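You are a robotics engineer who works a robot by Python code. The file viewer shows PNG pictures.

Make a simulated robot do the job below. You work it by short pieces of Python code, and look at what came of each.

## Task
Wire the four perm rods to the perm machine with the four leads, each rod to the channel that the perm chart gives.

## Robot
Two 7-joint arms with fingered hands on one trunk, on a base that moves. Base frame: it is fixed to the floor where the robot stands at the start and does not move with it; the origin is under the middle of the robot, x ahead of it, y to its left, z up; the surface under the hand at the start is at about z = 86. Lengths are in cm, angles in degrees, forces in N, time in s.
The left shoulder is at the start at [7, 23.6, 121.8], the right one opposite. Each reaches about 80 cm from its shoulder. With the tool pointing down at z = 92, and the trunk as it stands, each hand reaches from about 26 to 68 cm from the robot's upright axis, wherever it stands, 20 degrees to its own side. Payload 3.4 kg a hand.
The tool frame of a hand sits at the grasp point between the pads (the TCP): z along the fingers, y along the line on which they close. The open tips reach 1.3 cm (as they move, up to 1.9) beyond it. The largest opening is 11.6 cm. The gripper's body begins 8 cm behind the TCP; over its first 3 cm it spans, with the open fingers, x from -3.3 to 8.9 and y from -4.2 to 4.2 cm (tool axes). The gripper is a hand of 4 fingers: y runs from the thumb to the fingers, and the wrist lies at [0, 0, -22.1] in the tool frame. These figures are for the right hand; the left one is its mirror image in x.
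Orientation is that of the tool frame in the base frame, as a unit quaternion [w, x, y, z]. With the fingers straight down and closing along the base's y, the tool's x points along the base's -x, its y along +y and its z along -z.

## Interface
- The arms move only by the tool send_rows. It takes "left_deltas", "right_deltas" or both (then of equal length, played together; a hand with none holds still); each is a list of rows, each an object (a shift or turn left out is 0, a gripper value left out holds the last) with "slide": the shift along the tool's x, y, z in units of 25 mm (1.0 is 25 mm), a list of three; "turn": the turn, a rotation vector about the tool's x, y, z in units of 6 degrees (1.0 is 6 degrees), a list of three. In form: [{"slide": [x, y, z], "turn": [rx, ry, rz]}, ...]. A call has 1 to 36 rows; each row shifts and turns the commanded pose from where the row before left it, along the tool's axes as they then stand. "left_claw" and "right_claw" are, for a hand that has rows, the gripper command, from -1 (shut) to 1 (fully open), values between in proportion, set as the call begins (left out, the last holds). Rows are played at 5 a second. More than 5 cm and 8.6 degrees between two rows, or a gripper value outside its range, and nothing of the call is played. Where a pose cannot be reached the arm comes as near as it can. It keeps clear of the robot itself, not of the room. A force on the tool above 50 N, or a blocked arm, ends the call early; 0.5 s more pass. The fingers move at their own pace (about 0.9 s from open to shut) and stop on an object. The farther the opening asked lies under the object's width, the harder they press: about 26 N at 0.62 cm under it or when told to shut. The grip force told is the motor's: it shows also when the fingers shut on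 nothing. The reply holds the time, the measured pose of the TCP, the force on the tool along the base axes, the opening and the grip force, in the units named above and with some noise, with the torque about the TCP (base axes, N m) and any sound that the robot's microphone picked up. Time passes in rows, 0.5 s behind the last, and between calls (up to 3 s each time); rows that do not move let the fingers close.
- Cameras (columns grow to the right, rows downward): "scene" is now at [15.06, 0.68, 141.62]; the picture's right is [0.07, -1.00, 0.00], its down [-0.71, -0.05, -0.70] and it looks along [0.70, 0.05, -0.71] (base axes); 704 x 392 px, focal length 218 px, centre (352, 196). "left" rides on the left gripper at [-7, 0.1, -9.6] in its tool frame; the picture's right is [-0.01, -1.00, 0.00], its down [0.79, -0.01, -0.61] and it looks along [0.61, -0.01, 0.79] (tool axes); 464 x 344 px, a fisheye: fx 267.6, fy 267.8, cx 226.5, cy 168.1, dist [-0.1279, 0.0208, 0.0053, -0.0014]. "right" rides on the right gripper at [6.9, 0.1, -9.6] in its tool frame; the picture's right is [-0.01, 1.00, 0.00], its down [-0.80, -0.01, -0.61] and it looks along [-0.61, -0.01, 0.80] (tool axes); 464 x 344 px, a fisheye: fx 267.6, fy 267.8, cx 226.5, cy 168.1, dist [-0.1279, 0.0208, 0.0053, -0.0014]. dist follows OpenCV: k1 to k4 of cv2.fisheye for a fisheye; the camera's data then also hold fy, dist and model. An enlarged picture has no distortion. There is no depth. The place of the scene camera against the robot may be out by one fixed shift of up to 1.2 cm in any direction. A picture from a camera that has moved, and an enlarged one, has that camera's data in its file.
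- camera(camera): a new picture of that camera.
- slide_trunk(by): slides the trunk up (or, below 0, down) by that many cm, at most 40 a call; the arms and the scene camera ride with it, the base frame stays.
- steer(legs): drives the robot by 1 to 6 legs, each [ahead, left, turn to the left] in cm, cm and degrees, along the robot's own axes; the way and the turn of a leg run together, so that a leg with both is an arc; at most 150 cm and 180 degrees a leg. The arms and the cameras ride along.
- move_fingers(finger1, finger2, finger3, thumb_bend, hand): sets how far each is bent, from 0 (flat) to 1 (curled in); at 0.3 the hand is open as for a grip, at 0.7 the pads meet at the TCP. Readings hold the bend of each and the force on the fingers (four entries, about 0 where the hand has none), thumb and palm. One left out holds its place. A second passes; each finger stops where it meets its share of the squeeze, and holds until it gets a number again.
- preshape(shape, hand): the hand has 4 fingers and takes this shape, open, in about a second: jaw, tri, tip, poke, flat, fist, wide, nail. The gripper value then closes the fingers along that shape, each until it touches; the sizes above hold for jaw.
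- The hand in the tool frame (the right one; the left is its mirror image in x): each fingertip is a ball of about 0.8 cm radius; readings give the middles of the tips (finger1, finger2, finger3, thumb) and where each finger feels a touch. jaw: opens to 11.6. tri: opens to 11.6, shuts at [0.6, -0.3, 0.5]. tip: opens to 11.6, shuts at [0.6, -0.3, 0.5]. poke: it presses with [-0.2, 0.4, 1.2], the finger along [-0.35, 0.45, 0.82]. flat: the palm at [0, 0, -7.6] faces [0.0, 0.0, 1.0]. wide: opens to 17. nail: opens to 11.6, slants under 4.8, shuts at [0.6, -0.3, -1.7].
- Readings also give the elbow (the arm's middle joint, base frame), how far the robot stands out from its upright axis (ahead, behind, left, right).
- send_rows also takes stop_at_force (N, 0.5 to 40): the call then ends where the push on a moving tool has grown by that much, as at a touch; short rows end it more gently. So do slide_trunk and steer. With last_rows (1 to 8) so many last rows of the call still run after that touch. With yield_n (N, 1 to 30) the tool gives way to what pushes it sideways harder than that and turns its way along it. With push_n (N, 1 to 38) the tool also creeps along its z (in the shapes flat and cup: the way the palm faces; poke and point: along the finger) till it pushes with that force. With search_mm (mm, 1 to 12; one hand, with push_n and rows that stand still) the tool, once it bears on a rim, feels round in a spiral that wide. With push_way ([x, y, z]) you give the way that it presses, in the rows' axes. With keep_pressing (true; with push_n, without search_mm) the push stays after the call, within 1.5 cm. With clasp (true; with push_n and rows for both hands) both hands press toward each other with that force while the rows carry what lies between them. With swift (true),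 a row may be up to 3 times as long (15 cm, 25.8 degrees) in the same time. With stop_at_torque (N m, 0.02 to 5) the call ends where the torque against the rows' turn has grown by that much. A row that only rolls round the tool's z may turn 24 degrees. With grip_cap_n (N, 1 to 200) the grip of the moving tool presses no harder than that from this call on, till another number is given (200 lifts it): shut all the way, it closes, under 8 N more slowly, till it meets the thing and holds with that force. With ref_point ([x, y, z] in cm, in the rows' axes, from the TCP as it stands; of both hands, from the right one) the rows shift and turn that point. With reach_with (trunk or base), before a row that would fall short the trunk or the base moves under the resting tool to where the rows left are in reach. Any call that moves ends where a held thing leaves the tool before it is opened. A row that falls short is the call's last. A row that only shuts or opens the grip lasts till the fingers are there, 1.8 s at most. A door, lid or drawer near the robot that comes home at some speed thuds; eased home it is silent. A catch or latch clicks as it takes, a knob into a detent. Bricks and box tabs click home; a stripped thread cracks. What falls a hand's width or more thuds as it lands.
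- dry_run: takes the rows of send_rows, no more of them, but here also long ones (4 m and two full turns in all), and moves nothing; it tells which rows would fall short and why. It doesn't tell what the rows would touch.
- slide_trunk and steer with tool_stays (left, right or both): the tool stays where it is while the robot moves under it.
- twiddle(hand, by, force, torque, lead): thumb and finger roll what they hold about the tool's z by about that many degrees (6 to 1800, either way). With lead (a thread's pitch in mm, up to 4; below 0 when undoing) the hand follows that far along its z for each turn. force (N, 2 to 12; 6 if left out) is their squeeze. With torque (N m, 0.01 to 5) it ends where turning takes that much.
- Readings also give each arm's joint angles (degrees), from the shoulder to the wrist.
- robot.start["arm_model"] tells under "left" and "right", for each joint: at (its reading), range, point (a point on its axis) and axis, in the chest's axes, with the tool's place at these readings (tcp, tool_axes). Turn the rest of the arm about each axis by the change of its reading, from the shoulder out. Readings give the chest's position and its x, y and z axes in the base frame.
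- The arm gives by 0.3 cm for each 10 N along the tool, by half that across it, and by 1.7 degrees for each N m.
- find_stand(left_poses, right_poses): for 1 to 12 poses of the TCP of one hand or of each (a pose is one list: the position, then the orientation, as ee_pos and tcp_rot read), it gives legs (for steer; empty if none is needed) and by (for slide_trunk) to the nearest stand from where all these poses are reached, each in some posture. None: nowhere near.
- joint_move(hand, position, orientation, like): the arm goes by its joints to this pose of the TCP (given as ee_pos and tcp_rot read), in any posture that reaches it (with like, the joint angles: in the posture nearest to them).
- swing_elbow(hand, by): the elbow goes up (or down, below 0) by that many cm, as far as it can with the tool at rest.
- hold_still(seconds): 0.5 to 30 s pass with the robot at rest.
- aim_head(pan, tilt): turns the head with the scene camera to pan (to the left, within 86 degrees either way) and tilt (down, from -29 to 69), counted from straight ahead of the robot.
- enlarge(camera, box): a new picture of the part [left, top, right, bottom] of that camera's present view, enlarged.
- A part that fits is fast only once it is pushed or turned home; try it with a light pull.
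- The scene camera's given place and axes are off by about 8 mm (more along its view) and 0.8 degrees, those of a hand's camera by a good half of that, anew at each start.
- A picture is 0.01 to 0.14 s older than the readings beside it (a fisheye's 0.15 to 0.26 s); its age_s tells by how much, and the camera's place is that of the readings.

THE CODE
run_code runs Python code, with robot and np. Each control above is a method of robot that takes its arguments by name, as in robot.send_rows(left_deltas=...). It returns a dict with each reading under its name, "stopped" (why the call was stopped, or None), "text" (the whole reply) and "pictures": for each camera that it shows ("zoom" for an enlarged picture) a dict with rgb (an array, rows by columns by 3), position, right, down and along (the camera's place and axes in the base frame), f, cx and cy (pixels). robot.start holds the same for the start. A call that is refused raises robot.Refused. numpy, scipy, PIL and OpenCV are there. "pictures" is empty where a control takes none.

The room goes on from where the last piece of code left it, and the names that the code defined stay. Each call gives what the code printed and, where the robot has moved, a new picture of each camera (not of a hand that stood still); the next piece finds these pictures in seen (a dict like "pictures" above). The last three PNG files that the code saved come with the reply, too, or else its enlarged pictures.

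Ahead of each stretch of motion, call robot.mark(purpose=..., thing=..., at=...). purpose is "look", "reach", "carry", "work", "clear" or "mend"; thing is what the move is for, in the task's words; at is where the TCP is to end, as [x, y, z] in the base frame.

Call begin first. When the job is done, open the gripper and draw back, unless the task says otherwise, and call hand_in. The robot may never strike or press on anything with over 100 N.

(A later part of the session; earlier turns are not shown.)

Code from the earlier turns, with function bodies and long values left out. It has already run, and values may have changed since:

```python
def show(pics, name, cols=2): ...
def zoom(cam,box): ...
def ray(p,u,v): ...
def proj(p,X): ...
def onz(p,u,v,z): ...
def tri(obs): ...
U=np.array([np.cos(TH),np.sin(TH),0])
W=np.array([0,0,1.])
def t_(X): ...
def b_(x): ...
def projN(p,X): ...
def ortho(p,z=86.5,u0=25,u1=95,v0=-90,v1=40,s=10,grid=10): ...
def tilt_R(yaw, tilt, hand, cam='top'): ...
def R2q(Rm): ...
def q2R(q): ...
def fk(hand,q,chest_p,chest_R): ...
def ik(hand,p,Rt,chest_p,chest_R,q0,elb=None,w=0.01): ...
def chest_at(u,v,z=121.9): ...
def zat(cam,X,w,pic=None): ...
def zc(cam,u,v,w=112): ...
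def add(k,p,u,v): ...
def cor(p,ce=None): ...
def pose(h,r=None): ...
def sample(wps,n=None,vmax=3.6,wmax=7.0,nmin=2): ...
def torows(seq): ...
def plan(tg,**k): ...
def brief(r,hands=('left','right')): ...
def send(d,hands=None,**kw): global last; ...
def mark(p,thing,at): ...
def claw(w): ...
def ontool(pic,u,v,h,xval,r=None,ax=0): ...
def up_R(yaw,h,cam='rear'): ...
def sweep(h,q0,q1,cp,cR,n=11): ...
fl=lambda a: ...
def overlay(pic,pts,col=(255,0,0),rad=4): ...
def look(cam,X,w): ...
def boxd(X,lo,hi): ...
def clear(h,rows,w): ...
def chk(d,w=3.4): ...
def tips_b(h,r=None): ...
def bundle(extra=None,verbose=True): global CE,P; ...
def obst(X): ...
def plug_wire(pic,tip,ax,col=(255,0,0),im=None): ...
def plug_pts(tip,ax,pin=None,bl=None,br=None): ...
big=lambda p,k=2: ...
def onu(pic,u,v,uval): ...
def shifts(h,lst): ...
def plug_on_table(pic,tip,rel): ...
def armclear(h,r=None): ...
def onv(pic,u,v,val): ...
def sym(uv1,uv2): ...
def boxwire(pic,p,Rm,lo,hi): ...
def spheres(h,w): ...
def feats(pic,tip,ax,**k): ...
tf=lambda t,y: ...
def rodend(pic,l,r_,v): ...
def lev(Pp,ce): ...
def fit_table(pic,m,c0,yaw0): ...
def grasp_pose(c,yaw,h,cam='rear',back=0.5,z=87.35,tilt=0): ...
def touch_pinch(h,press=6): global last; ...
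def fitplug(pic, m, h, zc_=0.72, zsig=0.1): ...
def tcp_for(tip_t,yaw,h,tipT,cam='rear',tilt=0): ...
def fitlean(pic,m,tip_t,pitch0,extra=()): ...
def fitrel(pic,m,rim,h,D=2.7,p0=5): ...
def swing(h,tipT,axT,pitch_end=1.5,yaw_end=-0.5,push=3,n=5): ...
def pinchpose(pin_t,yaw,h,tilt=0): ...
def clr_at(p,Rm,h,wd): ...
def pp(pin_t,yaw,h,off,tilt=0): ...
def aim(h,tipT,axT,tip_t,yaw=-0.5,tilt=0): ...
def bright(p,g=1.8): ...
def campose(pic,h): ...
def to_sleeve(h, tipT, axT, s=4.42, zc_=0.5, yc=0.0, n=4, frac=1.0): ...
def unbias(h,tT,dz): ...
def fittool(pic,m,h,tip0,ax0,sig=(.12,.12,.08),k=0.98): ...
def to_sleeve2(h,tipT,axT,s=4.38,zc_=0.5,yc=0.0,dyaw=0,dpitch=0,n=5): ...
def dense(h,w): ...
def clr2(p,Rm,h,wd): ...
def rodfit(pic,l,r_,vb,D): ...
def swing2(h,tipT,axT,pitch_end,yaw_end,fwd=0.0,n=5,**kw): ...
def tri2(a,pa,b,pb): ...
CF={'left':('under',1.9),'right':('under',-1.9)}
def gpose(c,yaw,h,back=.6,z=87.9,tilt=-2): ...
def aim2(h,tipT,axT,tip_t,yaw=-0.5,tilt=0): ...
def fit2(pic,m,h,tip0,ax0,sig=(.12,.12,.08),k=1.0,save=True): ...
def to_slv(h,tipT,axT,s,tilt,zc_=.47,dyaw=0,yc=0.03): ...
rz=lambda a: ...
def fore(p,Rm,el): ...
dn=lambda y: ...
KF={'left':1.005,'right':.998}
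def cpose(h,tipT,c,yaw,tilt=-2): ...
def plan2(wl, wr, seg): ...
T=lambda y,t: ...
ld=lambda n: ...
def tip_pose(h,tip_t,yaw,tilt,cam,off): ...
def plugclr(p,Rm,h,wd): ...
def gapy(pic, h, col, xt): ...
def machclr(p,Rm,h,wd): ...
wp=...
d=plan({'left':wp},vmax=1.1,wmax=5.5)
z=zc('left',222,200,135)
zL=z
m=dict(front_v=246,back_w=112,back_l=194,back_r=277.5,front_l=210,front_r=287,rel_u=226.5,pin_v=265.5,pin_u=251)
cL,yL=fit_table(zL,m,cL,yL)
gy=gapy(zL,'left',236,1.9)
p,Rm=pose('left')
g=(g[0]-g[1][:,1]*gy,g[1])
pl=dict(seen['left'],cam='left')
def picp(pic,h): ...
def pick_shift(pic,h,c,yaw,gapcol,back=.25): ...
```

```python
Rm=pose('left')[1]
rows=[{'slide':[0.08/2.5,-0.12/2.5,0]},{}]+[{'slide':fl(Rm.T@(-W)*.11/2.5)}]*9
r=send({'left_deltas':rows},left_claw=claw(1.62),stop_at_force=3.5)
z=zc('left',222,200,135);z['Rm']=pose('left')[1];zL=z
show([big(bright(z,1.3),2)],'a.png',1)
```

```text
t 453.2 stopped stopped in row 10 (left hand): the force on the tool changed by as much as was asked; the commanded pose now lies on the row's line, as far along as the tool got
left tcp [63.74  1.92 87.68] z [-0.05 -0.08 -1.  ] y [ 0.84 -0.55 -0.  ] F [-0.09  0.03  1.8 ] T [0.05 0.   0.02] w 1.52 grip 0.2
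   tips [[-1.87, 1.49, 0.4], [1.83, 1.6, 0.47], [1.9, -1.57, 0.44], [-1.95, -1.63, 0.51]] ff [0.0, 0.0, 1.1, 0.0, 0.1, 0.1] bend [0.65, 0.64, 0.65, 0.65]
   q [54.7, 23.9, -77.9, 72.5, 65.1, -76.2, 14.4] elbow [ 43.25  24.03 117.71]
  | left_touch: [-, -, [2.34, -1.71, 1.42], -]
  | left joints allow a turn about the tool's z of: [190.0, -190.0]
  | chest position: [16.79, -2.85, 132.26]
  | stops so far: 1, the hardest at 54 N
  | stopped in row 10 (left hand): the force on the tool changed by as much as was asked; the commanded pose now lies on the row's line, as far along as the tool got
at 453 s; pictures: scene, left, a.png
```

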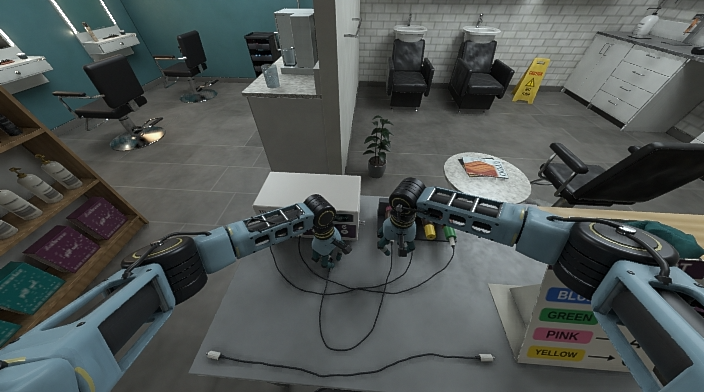

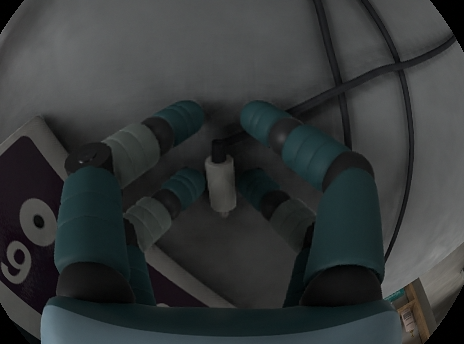

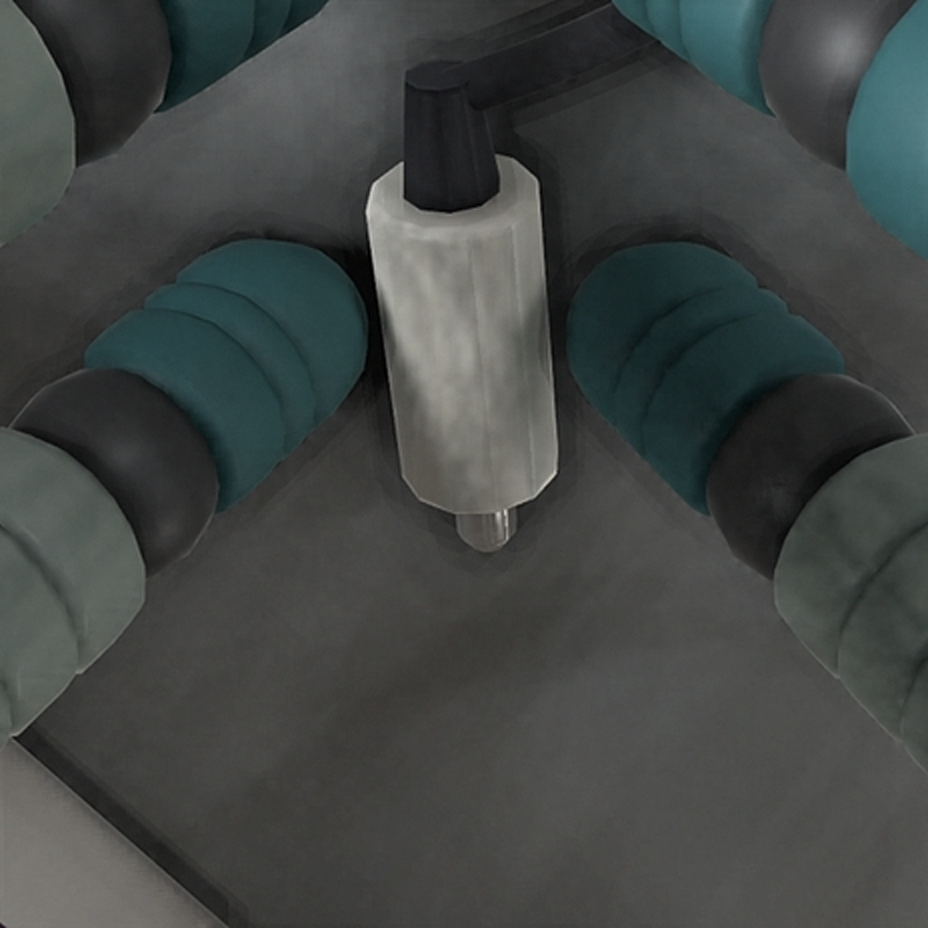

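```python
r=send({'left_deltas':[{},{},{}]},push_n=5.5)
r=robot.move_fingers(hand='left',finger2=.725,finger3=.725);last=r;brief(r,['left'])
z=zc('left',222,200,135);z['Rm']=pose('left')[1];zL=z
show([big(bright(z,1.3),2)],'a.png',1)
```

```text
t 454.0 stopped None
left tcp [63.71  1.89 87.63] z [-0.05 -0.07 -1.  ] y [ 0.84 -0.55  0.  ] F [-0.03  0.22  4.9 ] T [ 0.12 -0.04 -0.05] w 1.58 grip 0.0
   tips [[-1.87, 1.49, 0.4], [1.85, 1.57, 0.38], [1.95, -1.66, 0.4], [-1.95, -1.63, 0.51]] ff [0.1, 2.2, 3.7, 0.1, 0.0, 0.1] bend [0.65, 0.65, 0.65, 0.65]
   q [54.6, 23.8, -78.0, 72.4, 65.0, -76.0, 14.4] elbow [ 43.25  24.03 117.71]
  | left_mean force: [0.42, 0.46, 3.42]
  | left_touch: [-, [2.25, 1.72, 1.4], [2.27, -1.74, 1.46], -]
  | right_mean force: [0.13, 0.03, 0.03]
  | left joints allow a turn about the tool's z of: [190.0, -190.0]
  | chest position: [16.73, -2.79, 132.33]
  | stops so far: 1, the hardest at 54 N
t 454.9 stopped None
left tcp [63.73  1.89 87.69] z [-0.04 -0.07 -1.  ] y [ 0.84 -0.55  0.  ] F [-0.13 -0.38  7.8 ] T [ 0.18 -0.06  0.04] w 1.63 grip 6.6
   tips [[-1.87, 1.49, 0.4], [1.94, 1.3, 0.48], [1.84, -1.25, 0.5], [-1.95, -1.63, 0.51]] ff [0.1, 5.8, 7.3, 0.0, 0.0, 0.0] bend [0.65, 0.67, 0.66, 0.65]
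   q [54.7, 23.7, -78.0, 72.3, 64.9, -76.1, 14.5] elbow [ 43.16  23.77 117.91]
  | left_mean force: [-0.15, 0.34, 7.43]
  | left_touch: [-, [2.08, 1.01, 0.98], [2.24, -1.09, 1.08], -]
  | right_mean force: [-0.33, -0.25, -0.22]
  | chest position: [16.72, -2.85, 132.47]
  | stops so far: 1, the hardest at 54 N
at 455 s; pictures: scene, a.png
```

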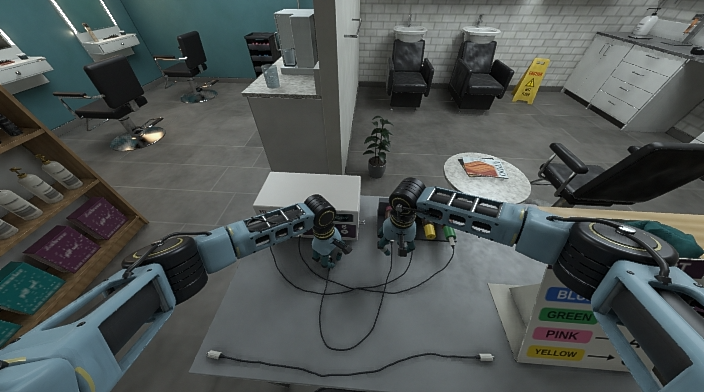

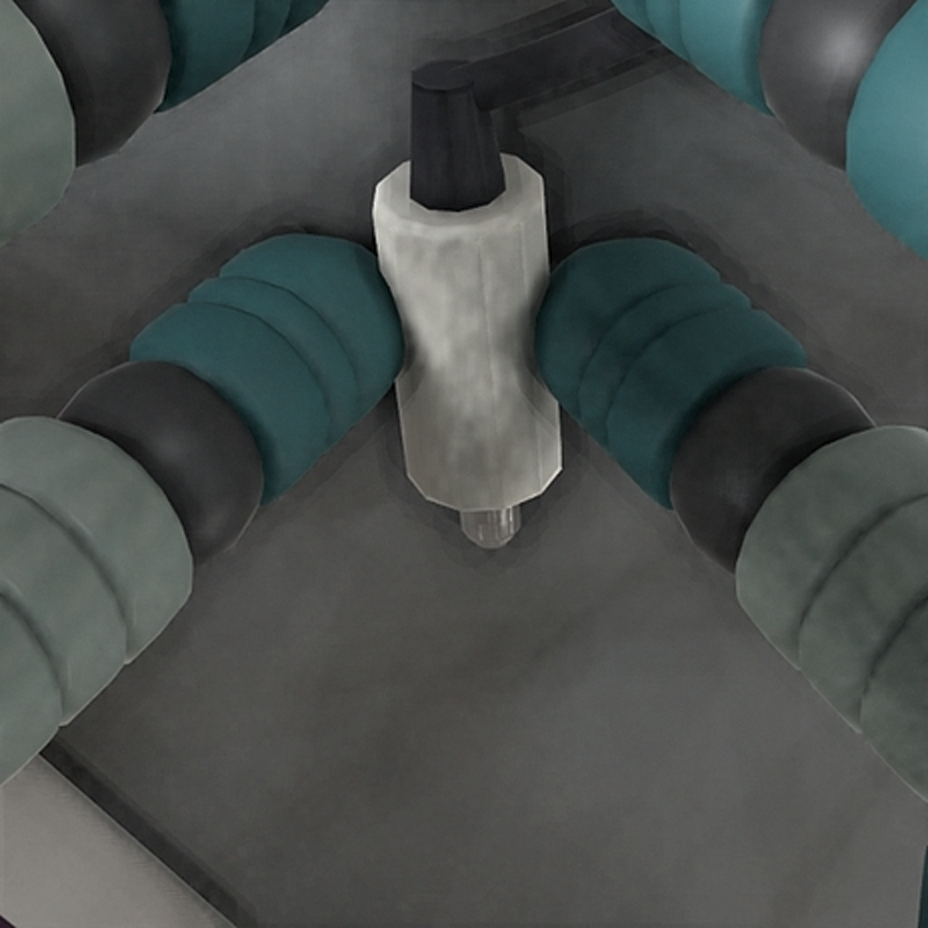

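```python
mark('carry','lead',b_((66.0,7.65,92.3)))
r=send({'left_deltas':shifts('left',[(0,0,.15),(0,0,.2),(0,0,.3),(0,0,.45),(0,0,.4)])})
ff=r['left_finger forces']
if r['stopped'] is None and 1.5<min(ff[1:3])<5:
    r=robot.move_fingers(hand='left',finger2=.74,finger3=.74);last=r;brief(r,['left'])
z=zc('left',222,200,135);z['Rm']=pose('left')[1];zL=z
show([big(bright(z,1.3),2)],'a.png',1)
```

```text
t 456.4 stopped None
left tcp [63.79  1.81 88.91] z [-0.05 -0.08 -1.  ] y [ 0.84 -0.55 -0.  ] F [-0.16  0.16  0.  ] T [-0.02  0.04  0.03] w 1.63 grip 3.5
   tips [[-1.87, 1.49, 0.4], [1.96, 1.26, 0.61], [1.88, -1.31, 0.55], [-1.95, -1.63, 0.51]] ff [0.0, 3.1, 3.1, 0.0, 0.0, 0.0] bend [0.65, 0.66, 0.66, 0.65]
   q [55.3, 24.9, -77.2, 75.0, 65.4, -77.8, 15.4] elbow [ 43.37  24.4  118.25]
  | left_touch: [-, [1.79, 0.65, 0.84], [1.87, -0.68, 0.79], -]
  | left joints allow a turn about the tool's z of: [190.0, -190.0]
  | chest position: [16.79, -2.77, 132.35]
  | stops so far: 1, the hardest at 54 N
t 457.2 stopped None
left tcp [63.81  1.82 88.91] z [-0.05 -0.08 -1.  ] y [ 0.84 -0.55 -0.  ] F [ 0.16 -0.16 -0.1 ] T [ 0.01 -0.    0.01] w 1.63 grip 5.2
   tips [[-1.87, 1.49, 0.4], [1.87, 1.17, 0.54], [1.88, -1.31, 0.55], [-1.95, -1.63, 0.51]] ff [0.0, 5.7, 5.5, 0.0, 0.1, 0.0] bend [0.65, 0.67, 0.67, 0.65]
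   q [55.3, 24.8, -77.2, 74.9, 65.5, -77.8, 15.4] elbow [ 43.37  24.4  118.25]
  | left_mean force: [0.22, 0.06, 0.02]
  | left_touch: [-, [1.75, 0.68, 0.72], [1.97, -0.75, 0.69], -]
  | right_mean force: [-0.04, 0.1, -0.07]
  | chest position: [16.79, -2.77, 132.35]
  | stops so far: 1, the hardest at 54 N
at 457 s; pictures: scene, left, a.png
```

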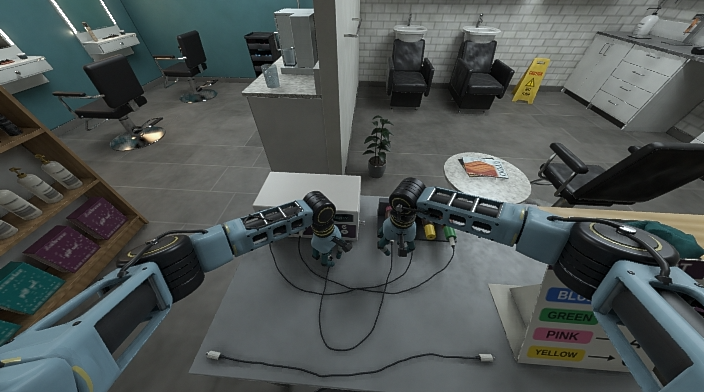

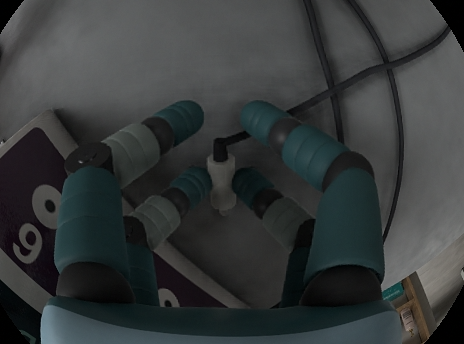

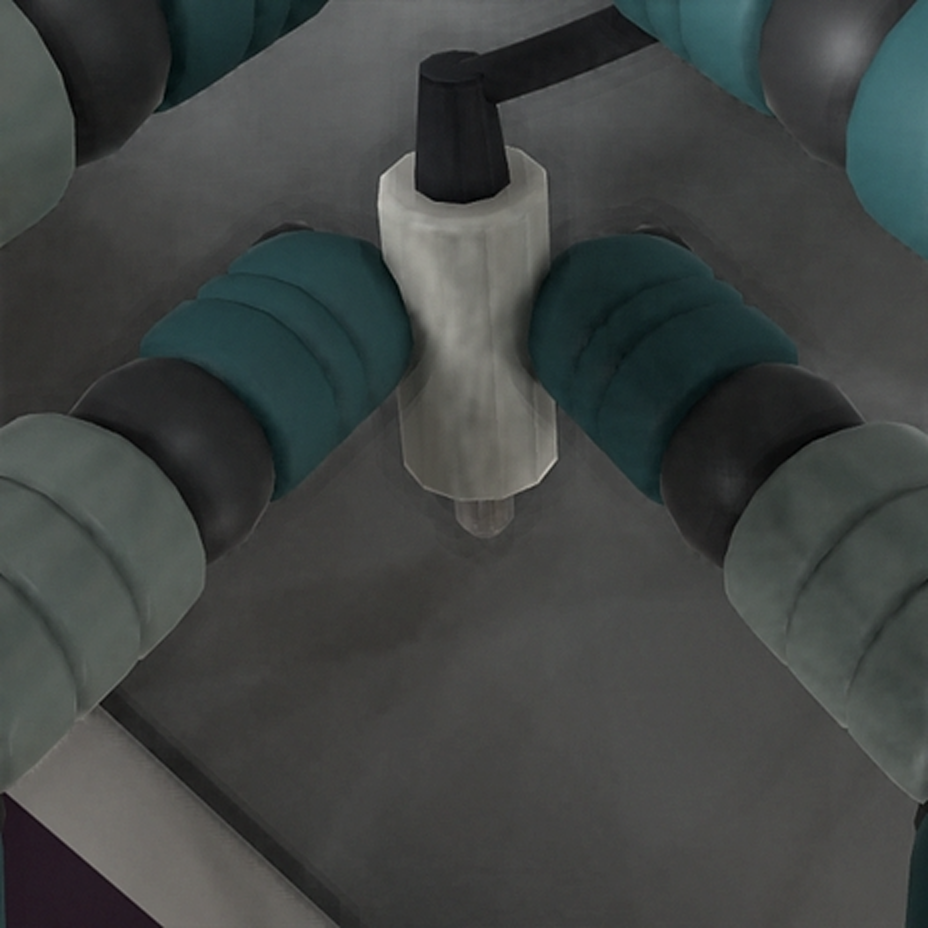

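```python
m=dict(front_v=250.5,back_w=116.5,back_l=189,back_r=274.5,front_l=201.5,front_r=279,rel_u=225.5,pin_v=269.5,pin_u=243)
tT,aT=fit2(zL,m,'left',np.array([4.3,-.1,.65]),np.array([1.,0,-.08]),sig=(.3,.15,.2),k=KF['left'])
H4=np.array([71.7,7.65,91.5])
g=aim2('left',tT,aT,H4+[-1.2,0,0],-0.5,2.5)
gi=aim2('left',tT,aT,H4+[.25,0,0],-0.5,2.5);print('at socket',t_(gi[0]),machclr(*gi,'left',1.7),plugclr(*gi,'left',1.7))
wl=[(b_((63.2,3.2,91.3)),tilt_R(42,-3,'left','under')),(b_((63.4,6.6,93.2)),tilt_R(16,0,'left','under')),(b_((64.9,7.9,93.0)),tilt_R(0,2,'left','under')),g]
d=plan({'left':wl},vmax=1.1,wmax=5);print(t_(g[0]),len(d['left_deltas']));chk(d,1.7)
seq=sample([pose('left')]+wl,vmax=1.1,wmax=5)
print([plugclr(*s,'left',1.7)['ch3'] for s in seq]);print([machclr(*s,'left',1.7)['machine'] for s in seq])
```

```text
tipT [ 4.57 -0.15  0.88] axT [ 0.99 -0.06 -0.11] pitch 0.7 yaw 60.5 sleeveT [0.25 0.12 1.34] res [ 2.5 -0.9 -0.7 -0.9  0.6  0.1  1.1 -1.5 -0.2  0.9 -0.4  1.1]
at socket [67.35  7.83 92.18] {'machine': 0.96} {'blue': 24.75, 'green': 37.65, 'ch3': 1.12, 'ch1': 7.89, 'pink': 18.35}
[65.9   7.83 92.18] 17
left 17 rows; clearance {'machine': (1.1, 'knuckle', 0), 'table': (1.6, 'tip', 0)}
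every row is in reach
[7.14, 7.1, 6.8, 6.43, 6.08, 5.69, 5.29, 4.88, 4.45, 4.0, 3.55, 3.11, 2.62, 2.17, 1.86, 1.51, 1.19, 1.12]
[0.93, 1.02, 1.28, 1.63, 1.95, 2.23, 2.52, 2.8, 3.07, 3.33, 3.57, 3.78, 3.87, 3.86, 3.8, 3.43, 2.67, 2.41]
at 457 s; pictures: scene, fit.png
```

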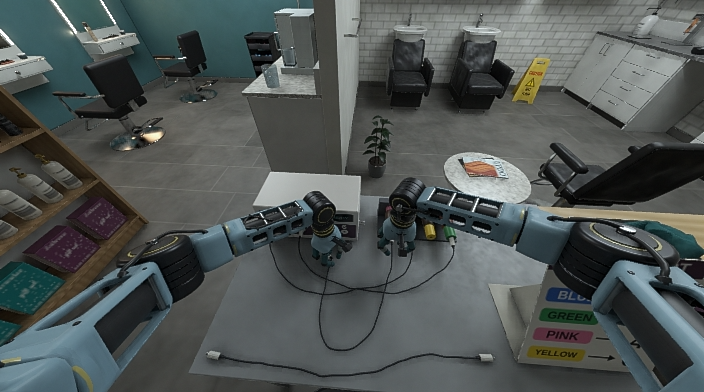

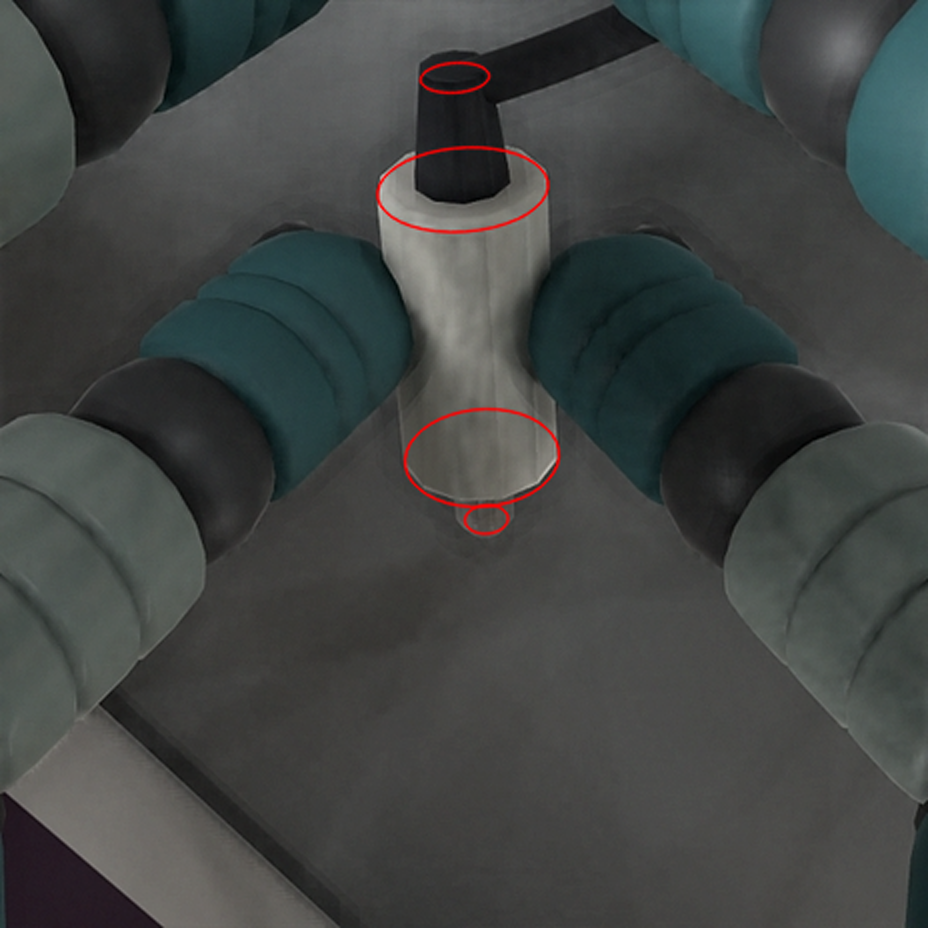

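```python
mark('carry','lead',g[0])
r=send(d)
z=zc('left',222,215,135);z['Rm']=pose('left')[1];zL=z
show([big(bright(z,1.3),2)],'a.png',1)
```

```text
t 461.4 stopped None
left tcp [65.85  7.98 91.98] z [ 0.04 -0.01 -1.  ] y [-0.07 -1.    0.  ] F [-0.16  0.16 -0.2 ] T [ 0.    0.   -0.01] w 1.63 grip 5.8
   tips [[-1.86, 1.56, 0.41], [1.87, 1.17, 0.54], [1.88, -1.31, 0.55], [-1.95, -1.63, 0.51]] ff [0.0, 5.5, 5.3, 0.1, 0.1, 0.1] bend [0.65, 0.67, 0.67, 0.65]
   q [62.3, 34.6, -83.1, 82.7, 66.7, -76.3, -44.6] elbow [ 43.3   28.58 121.73]
  | left_touch: [-, [1.86, 0.56, 0.7], [1.89, -0.68, 0.81], -]
  | left joints allow a turn about the tool's z of: [130.0, -260.0]
  | chest position: [16.78, -2.74, 132.39]
  | stops so far: 1, the hardest at 54 N
at 461 s; pictures: scene, left, a.png
```

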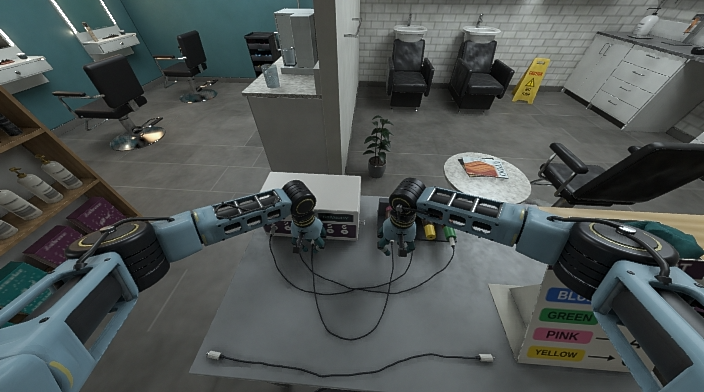

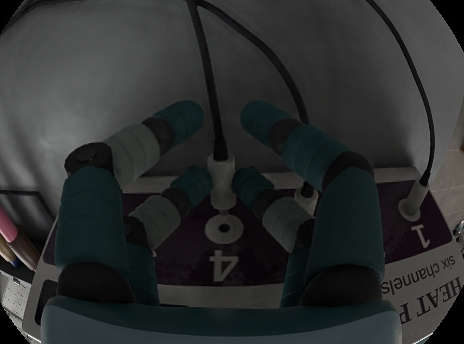

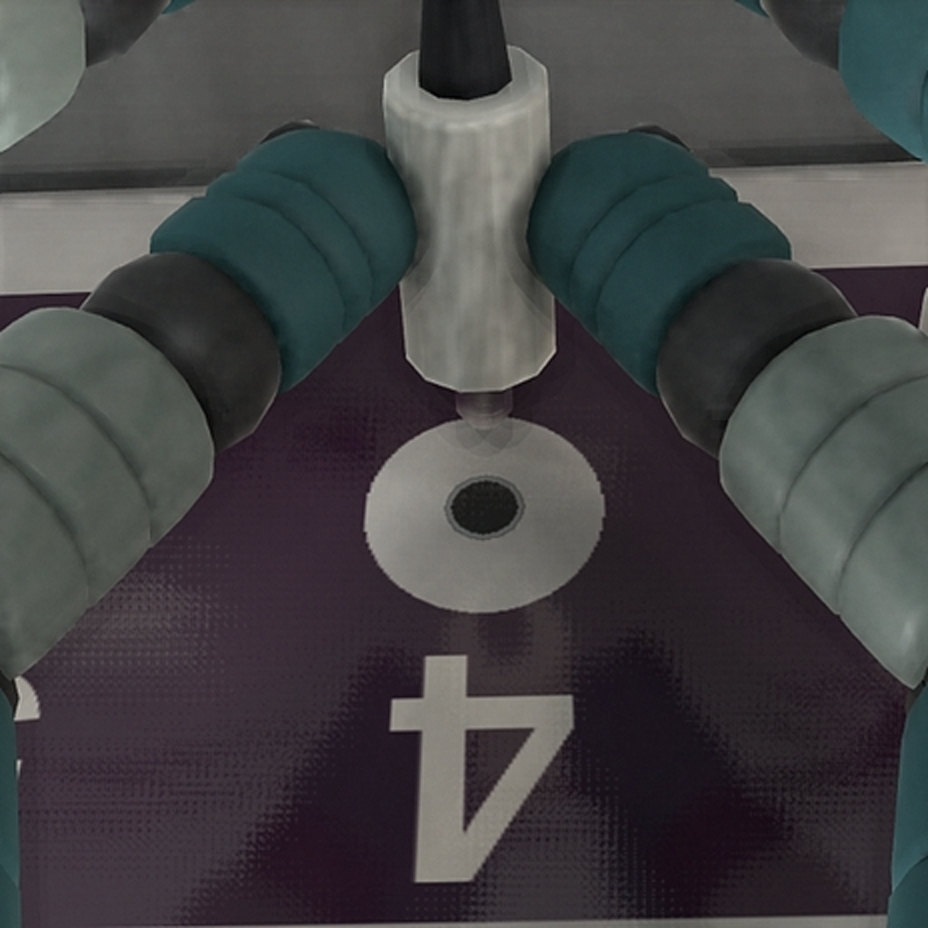

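```python
m=dict(front_v=196.5,back_w=66,back_l=192,back_r=275,front_l=202,front_r=278,pin_v=215.5,pin_u=242.5)
tT,aT=fit2(zL,m,'left',tT,aT,sig=(.2,.15,.15),k=KF['left'],save=False)
print('tip',t_(picp(zL,'left')+zL['Rm']@tT))
f=rodfit(zL,182,303,306.5,2.4)
for u in (f[0],71.7): print(onu(zL,242.2,254,u))
m2=dict(m);m2.pop('pin_v');tT2,aT2=fit2(zL,m2,'left',tT,aT,sig=(.3,.15,.3),k=KF['left'],save=False);print('tip',t_(picp(zL,'left')+zL['Rm']@tT2))
```

```text
tipT [ 4.66 -0.11  0.94] axT [ 0.99 -0.05 -0.11] pitch 9.0 yaw -1.5 sleeveT [0.34 0.08 1.43] res [ 2.4 -0.9  0.1 -0.3  1.  -0.3 -1.5 -0.5  0.5  0.3  0.4]
tip [70.6   7.72 91.38]
face [71.51  7.66 91.69]
[71.51  7.66 91.69]
[71.7   7.64 91.55]
tipT [ 4.58 -0.11  0.98] axT [ 1.   -0.04 -0.07] pitch 6.6 yaw -1.6 sleeveT [0.24 0.08 1.29] res [ 0.1 -0.1 -0.3  0.2  0.9 -0.2 -0.6 -0.3  0.   0.1]
tip [70.51  7.72 91.33]
at 461 s; pictures: none, as the robot has not moved
```

```python
zL0=zL
r=send({'left_deltas':shifts('left',[(0.22,-0.02,0.06),(0.36,-0.03,0.06),(0.22,0,0)])})
z=zc('left',222,215,135);z['Rm']=pose('left')[1];zL=z
z2=zc('left',224,215,70)
show([big(bright(z,1.3),2),big(bright(z2,1.5),2)],'a.png',2)
```

```text
t 462.4 stopped None
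left tcp [66.59  7.89 92.15] z [ 0.04 -0.01 -1.  ] y [-0.07 -1.    0.  ] F [-0.58 -1.07 -0.1 ] T [-0.02  0.02  0.01] w 1.63 grip 5.2
   tips [[-1.86, 1.56, 0.41], [1.87, 1.17, 0.54], [1.88, -1.31, 0.55], [-1.95, -1.63, 0.51]] ff [0.0, 5.5, 5.3, 0.0, 0.0, 0.0] bend [0.65, 0.67, 0.67, 0.65]
   q [62.8, 33.4, -82.8, 80.4, 67.1, -76.4, -46.0] elbow [ 43.43  27.94 121.58]
  | left_touch: [-, [1.78, 0.65, 0.71], [1.91, -0.7, 0.82], -]
  | left joints allow a turn about the tool's z of: [130.0, -260.0]
  | chest position: [16.78, -2.74, 132.39]
  | stops so far: 1, the hardest at 54 N
at 462 s; pictures: scene, left, a.png
```

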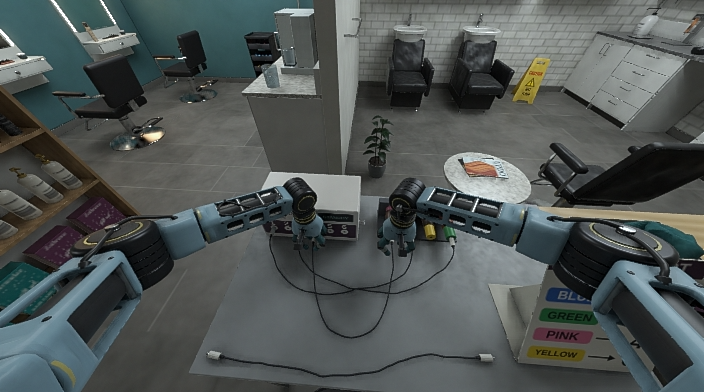

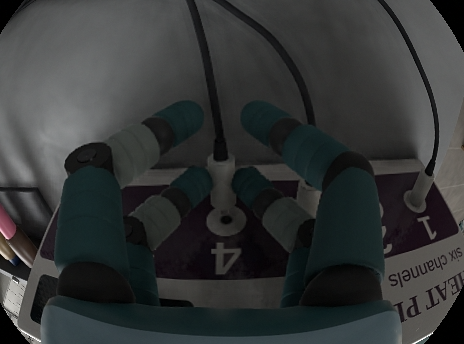

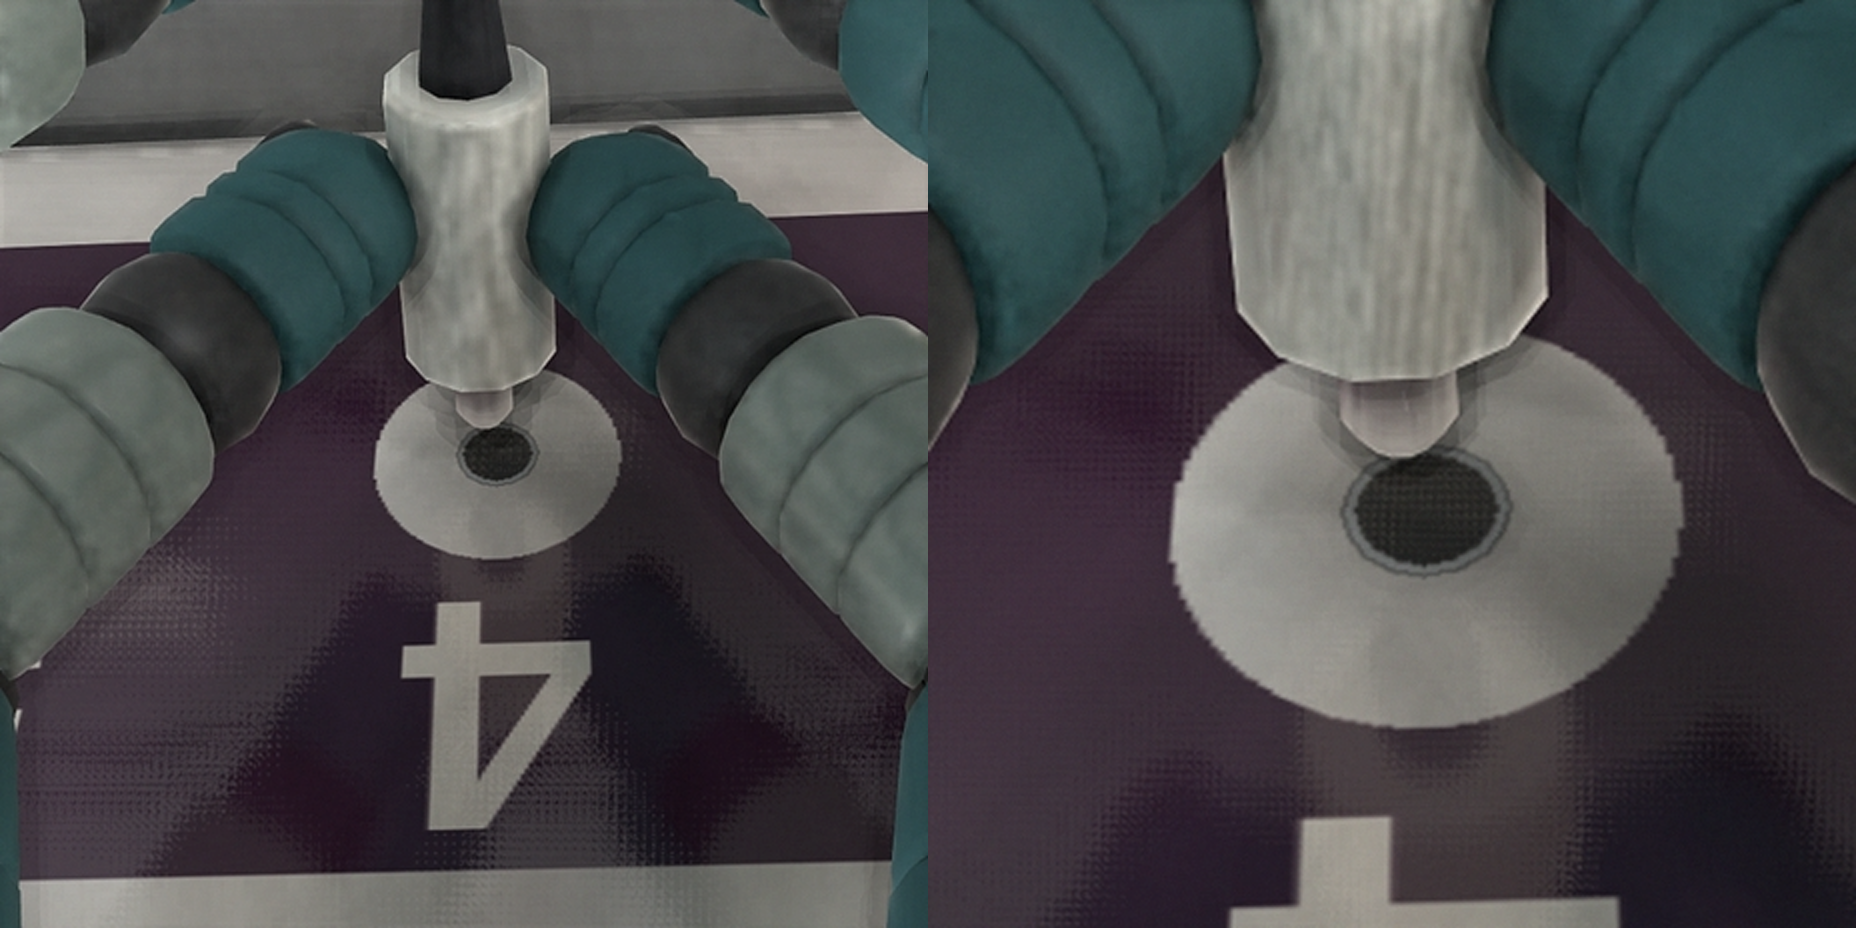

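```python
mark('work','lead',pose('left')[0]+.8*U)
rows=shifts('left',[(0.12,0.09,0.0),(0.12,0.04,0.0),(.1,0,0)]+[(0.055,0,0)]*18)
r=send({'left_deltas':rows},stop_at_force=1.8)
z=zc('left',222,215,135);z['Rm']=pose('left')[1];zL=z
z2=zc('left',224,215,70)
show([big(bright(z,1.3),2),big(bright(z2,1.5),2)],'a.png',2)
```

```text
t 465.9 stopped stopped in row 16 (left hand): the held thing left the tool; the commanded pose is now the measured one
left tcp [67.54  7.91 92.26] z [ 0.04 -0.01 -1.  ] y [-0.07 -1.    0.  ] F [ 0.36  0.72 -0.3 ] T [ 0.02 -0.01  0.  ] w 1.63 grip 0.1
   tips [[-1.86, 1.56, 0.41], [1.84, 0.55, 0.46], [1.82, -0.6, 0.42], [-1.95, -1.63, 0.51]] ff [0.0, 0.0, 0.0, 0.0, 0.1, 0.0] bend [0.65, 0.71, 0.71, 0.65]
   q [63.2, 32.1, -82.4, 77.7, 67.5, -76.4, -47.6] elbow [ 43.81  27.65 122.05]
  | left joints allow a turn about the tool's z of: [120.0, -260.0]
  | chest position: [16.78, -2.74, 132.39]
  | stops so far: 1, the hardest at 54 N
  | stopped in row 16 (left hand): the held thing left the tool; the commanded pose is now the measured one
at 466 s; pictures: scene, left, a.png
```

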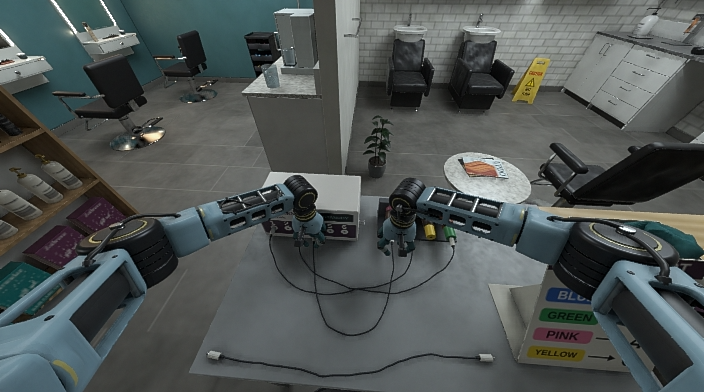

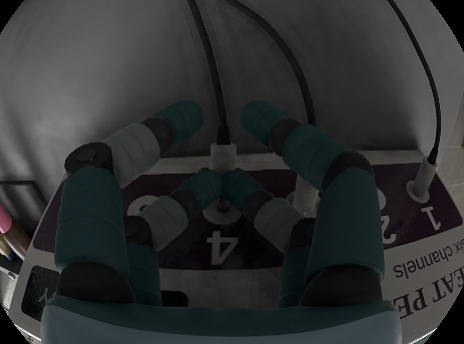

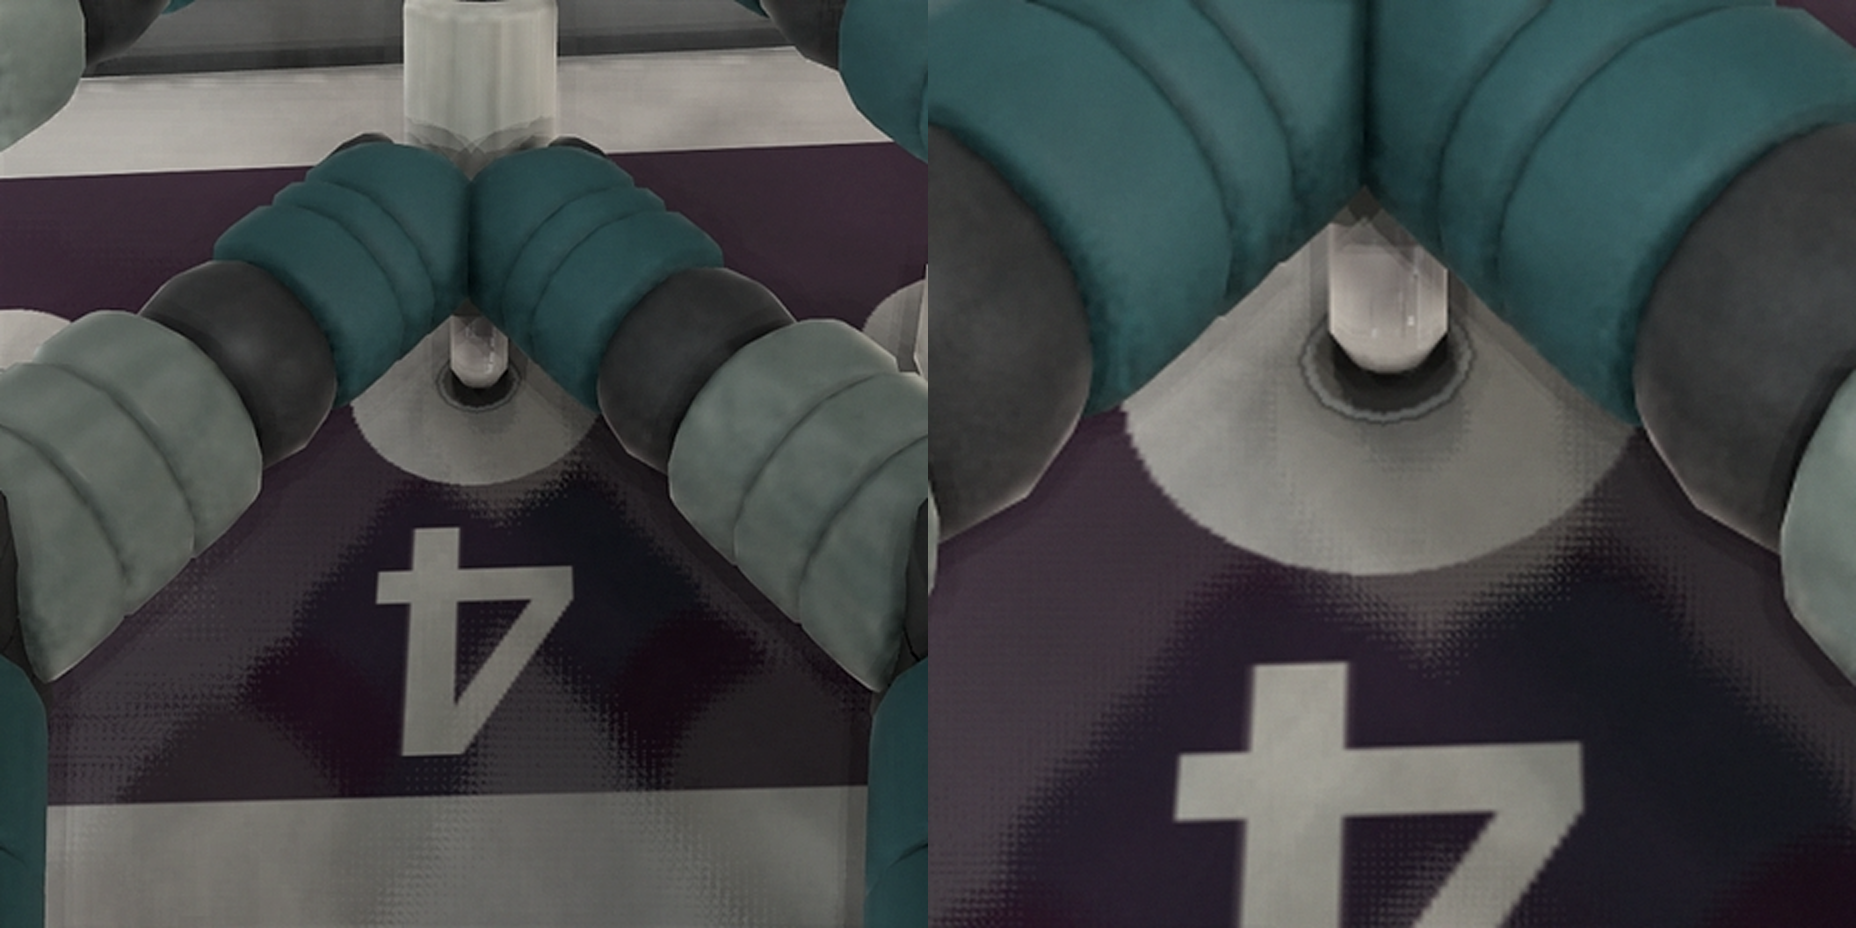

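```python
z=zc('left',222,180,135);z['Rm']=pose('left')[1];zL=z
zs=look('scene',b_((68,7.7,90)),60)
show([big(bright(z,1.4),2),big(bright(zs,1.4),1)],'a.png',2)
```

```text
at 466 s; pictures: a.png
```

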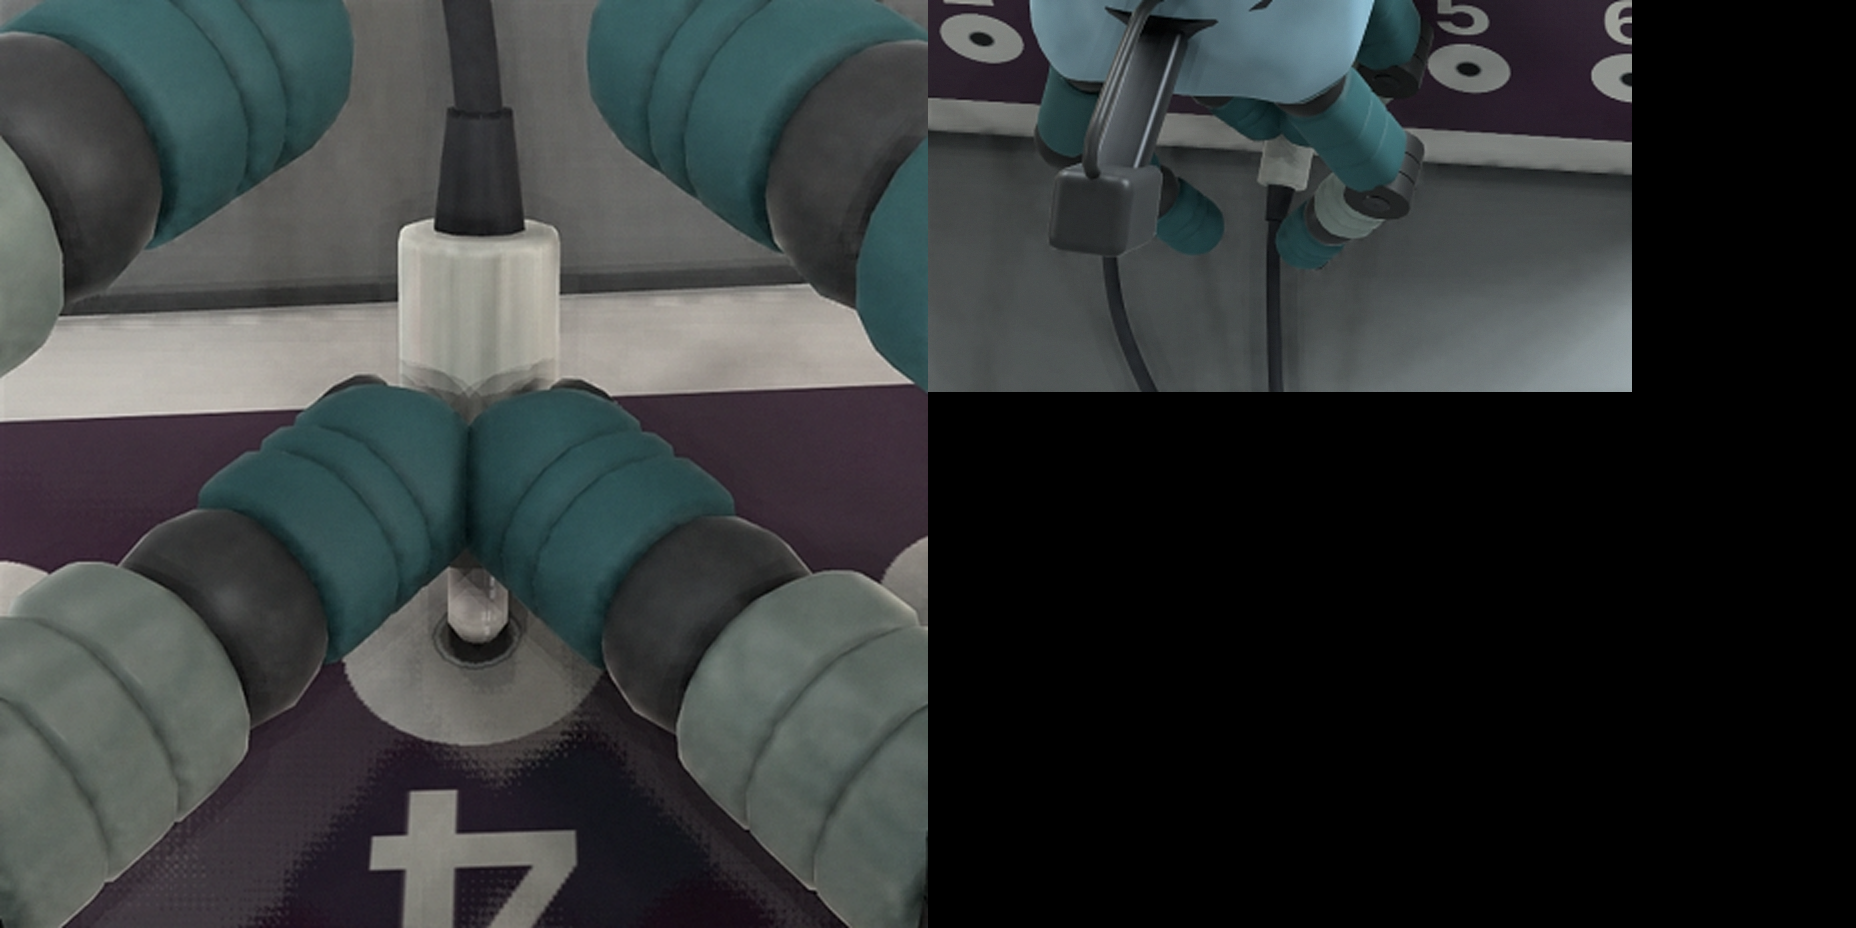

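```python
Rm=zL['Rm'];pc=picp(zL,'left');print(t_(pc))
h=onu(zL,238,320,71.7);print('hole',h,rodfit(zL,171,303,372.5,2.4))
t0=Rm.T@(b_(h+[-.05,0,-.08])-pc);print(t0)
m=dict(back_v=109,back_w=119,back_l=199,back_r=280,rel_v=53.5,rel_u=240,pin_u=239,pin_v=322)
a0=Rm.T@b_((np.cos(.55),0,np.sin(.55)))
tT,aT=fit2(zL,m,'left',t0,a0,sig=(.1,.1,.1),k=1.0)
print('sleeve',t_(pc+Rm@(tT-4.45*aT)))
for tl in (10,20,28,35):
  for dy in (0,6):
    p2,R2=to_slv('left',tT,aT,4.45,tl,dyaw=dy);print(tl,dy,plugclr(p2,R2,'left',2.0)['ch3'],machclr(p2,R2,'left',2.0),'rear z %.2f'%t_(p2+R2@np.array([-1.9,0,.5]))[2])
```

```text
[67.63  7.96 92.19]
face [71.84  7.68 91.35]
hole [71.7   7.71 91.5 ] [71.84  7.68 91.35]
[ 3.99 -0.06  0.94]
tipT [ 4.02 -0.08  0.83] axT [ 0.9  -0.   -0.43] pitch 28.2 yaw -4.0 sleeveT [ 0.1  -0.06  2.72] res [ 0.5 -0.  -0.5  1.   0.2 -0.3 -0.1 -0.8  0.3 -0.2 -1.1]
sleeve [67.76  8.   89.43]
to [65.73  8.12 89.64] yaw -4.0
10 0 -0.69 {'machine': 2.94} rear z 88.81
to [65.72  7.91 89.64] yaw 2.0
10 6 -0.62 {'machine': 3.01} rear z 88.81
to [65.74  8.12 89.29] yaw -4.0
20 0 -0.75 {'machine': 2.94} rear z 88.17
to [65.73  7.91 89.29] yaw 2.0
20 6 -0.65 {'machine': 3.0} rear z 88.17
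to [65.78  8.11 89.03] yaw -4.0
28 0 -0.86 {'machine': 2.93} rear z 87.69
to [65.78  7.91 89.03] yaw 2.0
28 6 -0.45 {'machine': 3.0} rear z 87.69
to [65.86  8.11 88.8 ] yaw -4.0
35 0 -0.65 {'machine': 2.93} rear z 87.30
to [65.85  7.92 88.8 ] yaw 2.0
35 6 -0.21 {'machine': 2.99} rear z 87.30
at 466 s; pictures: fit.png
```

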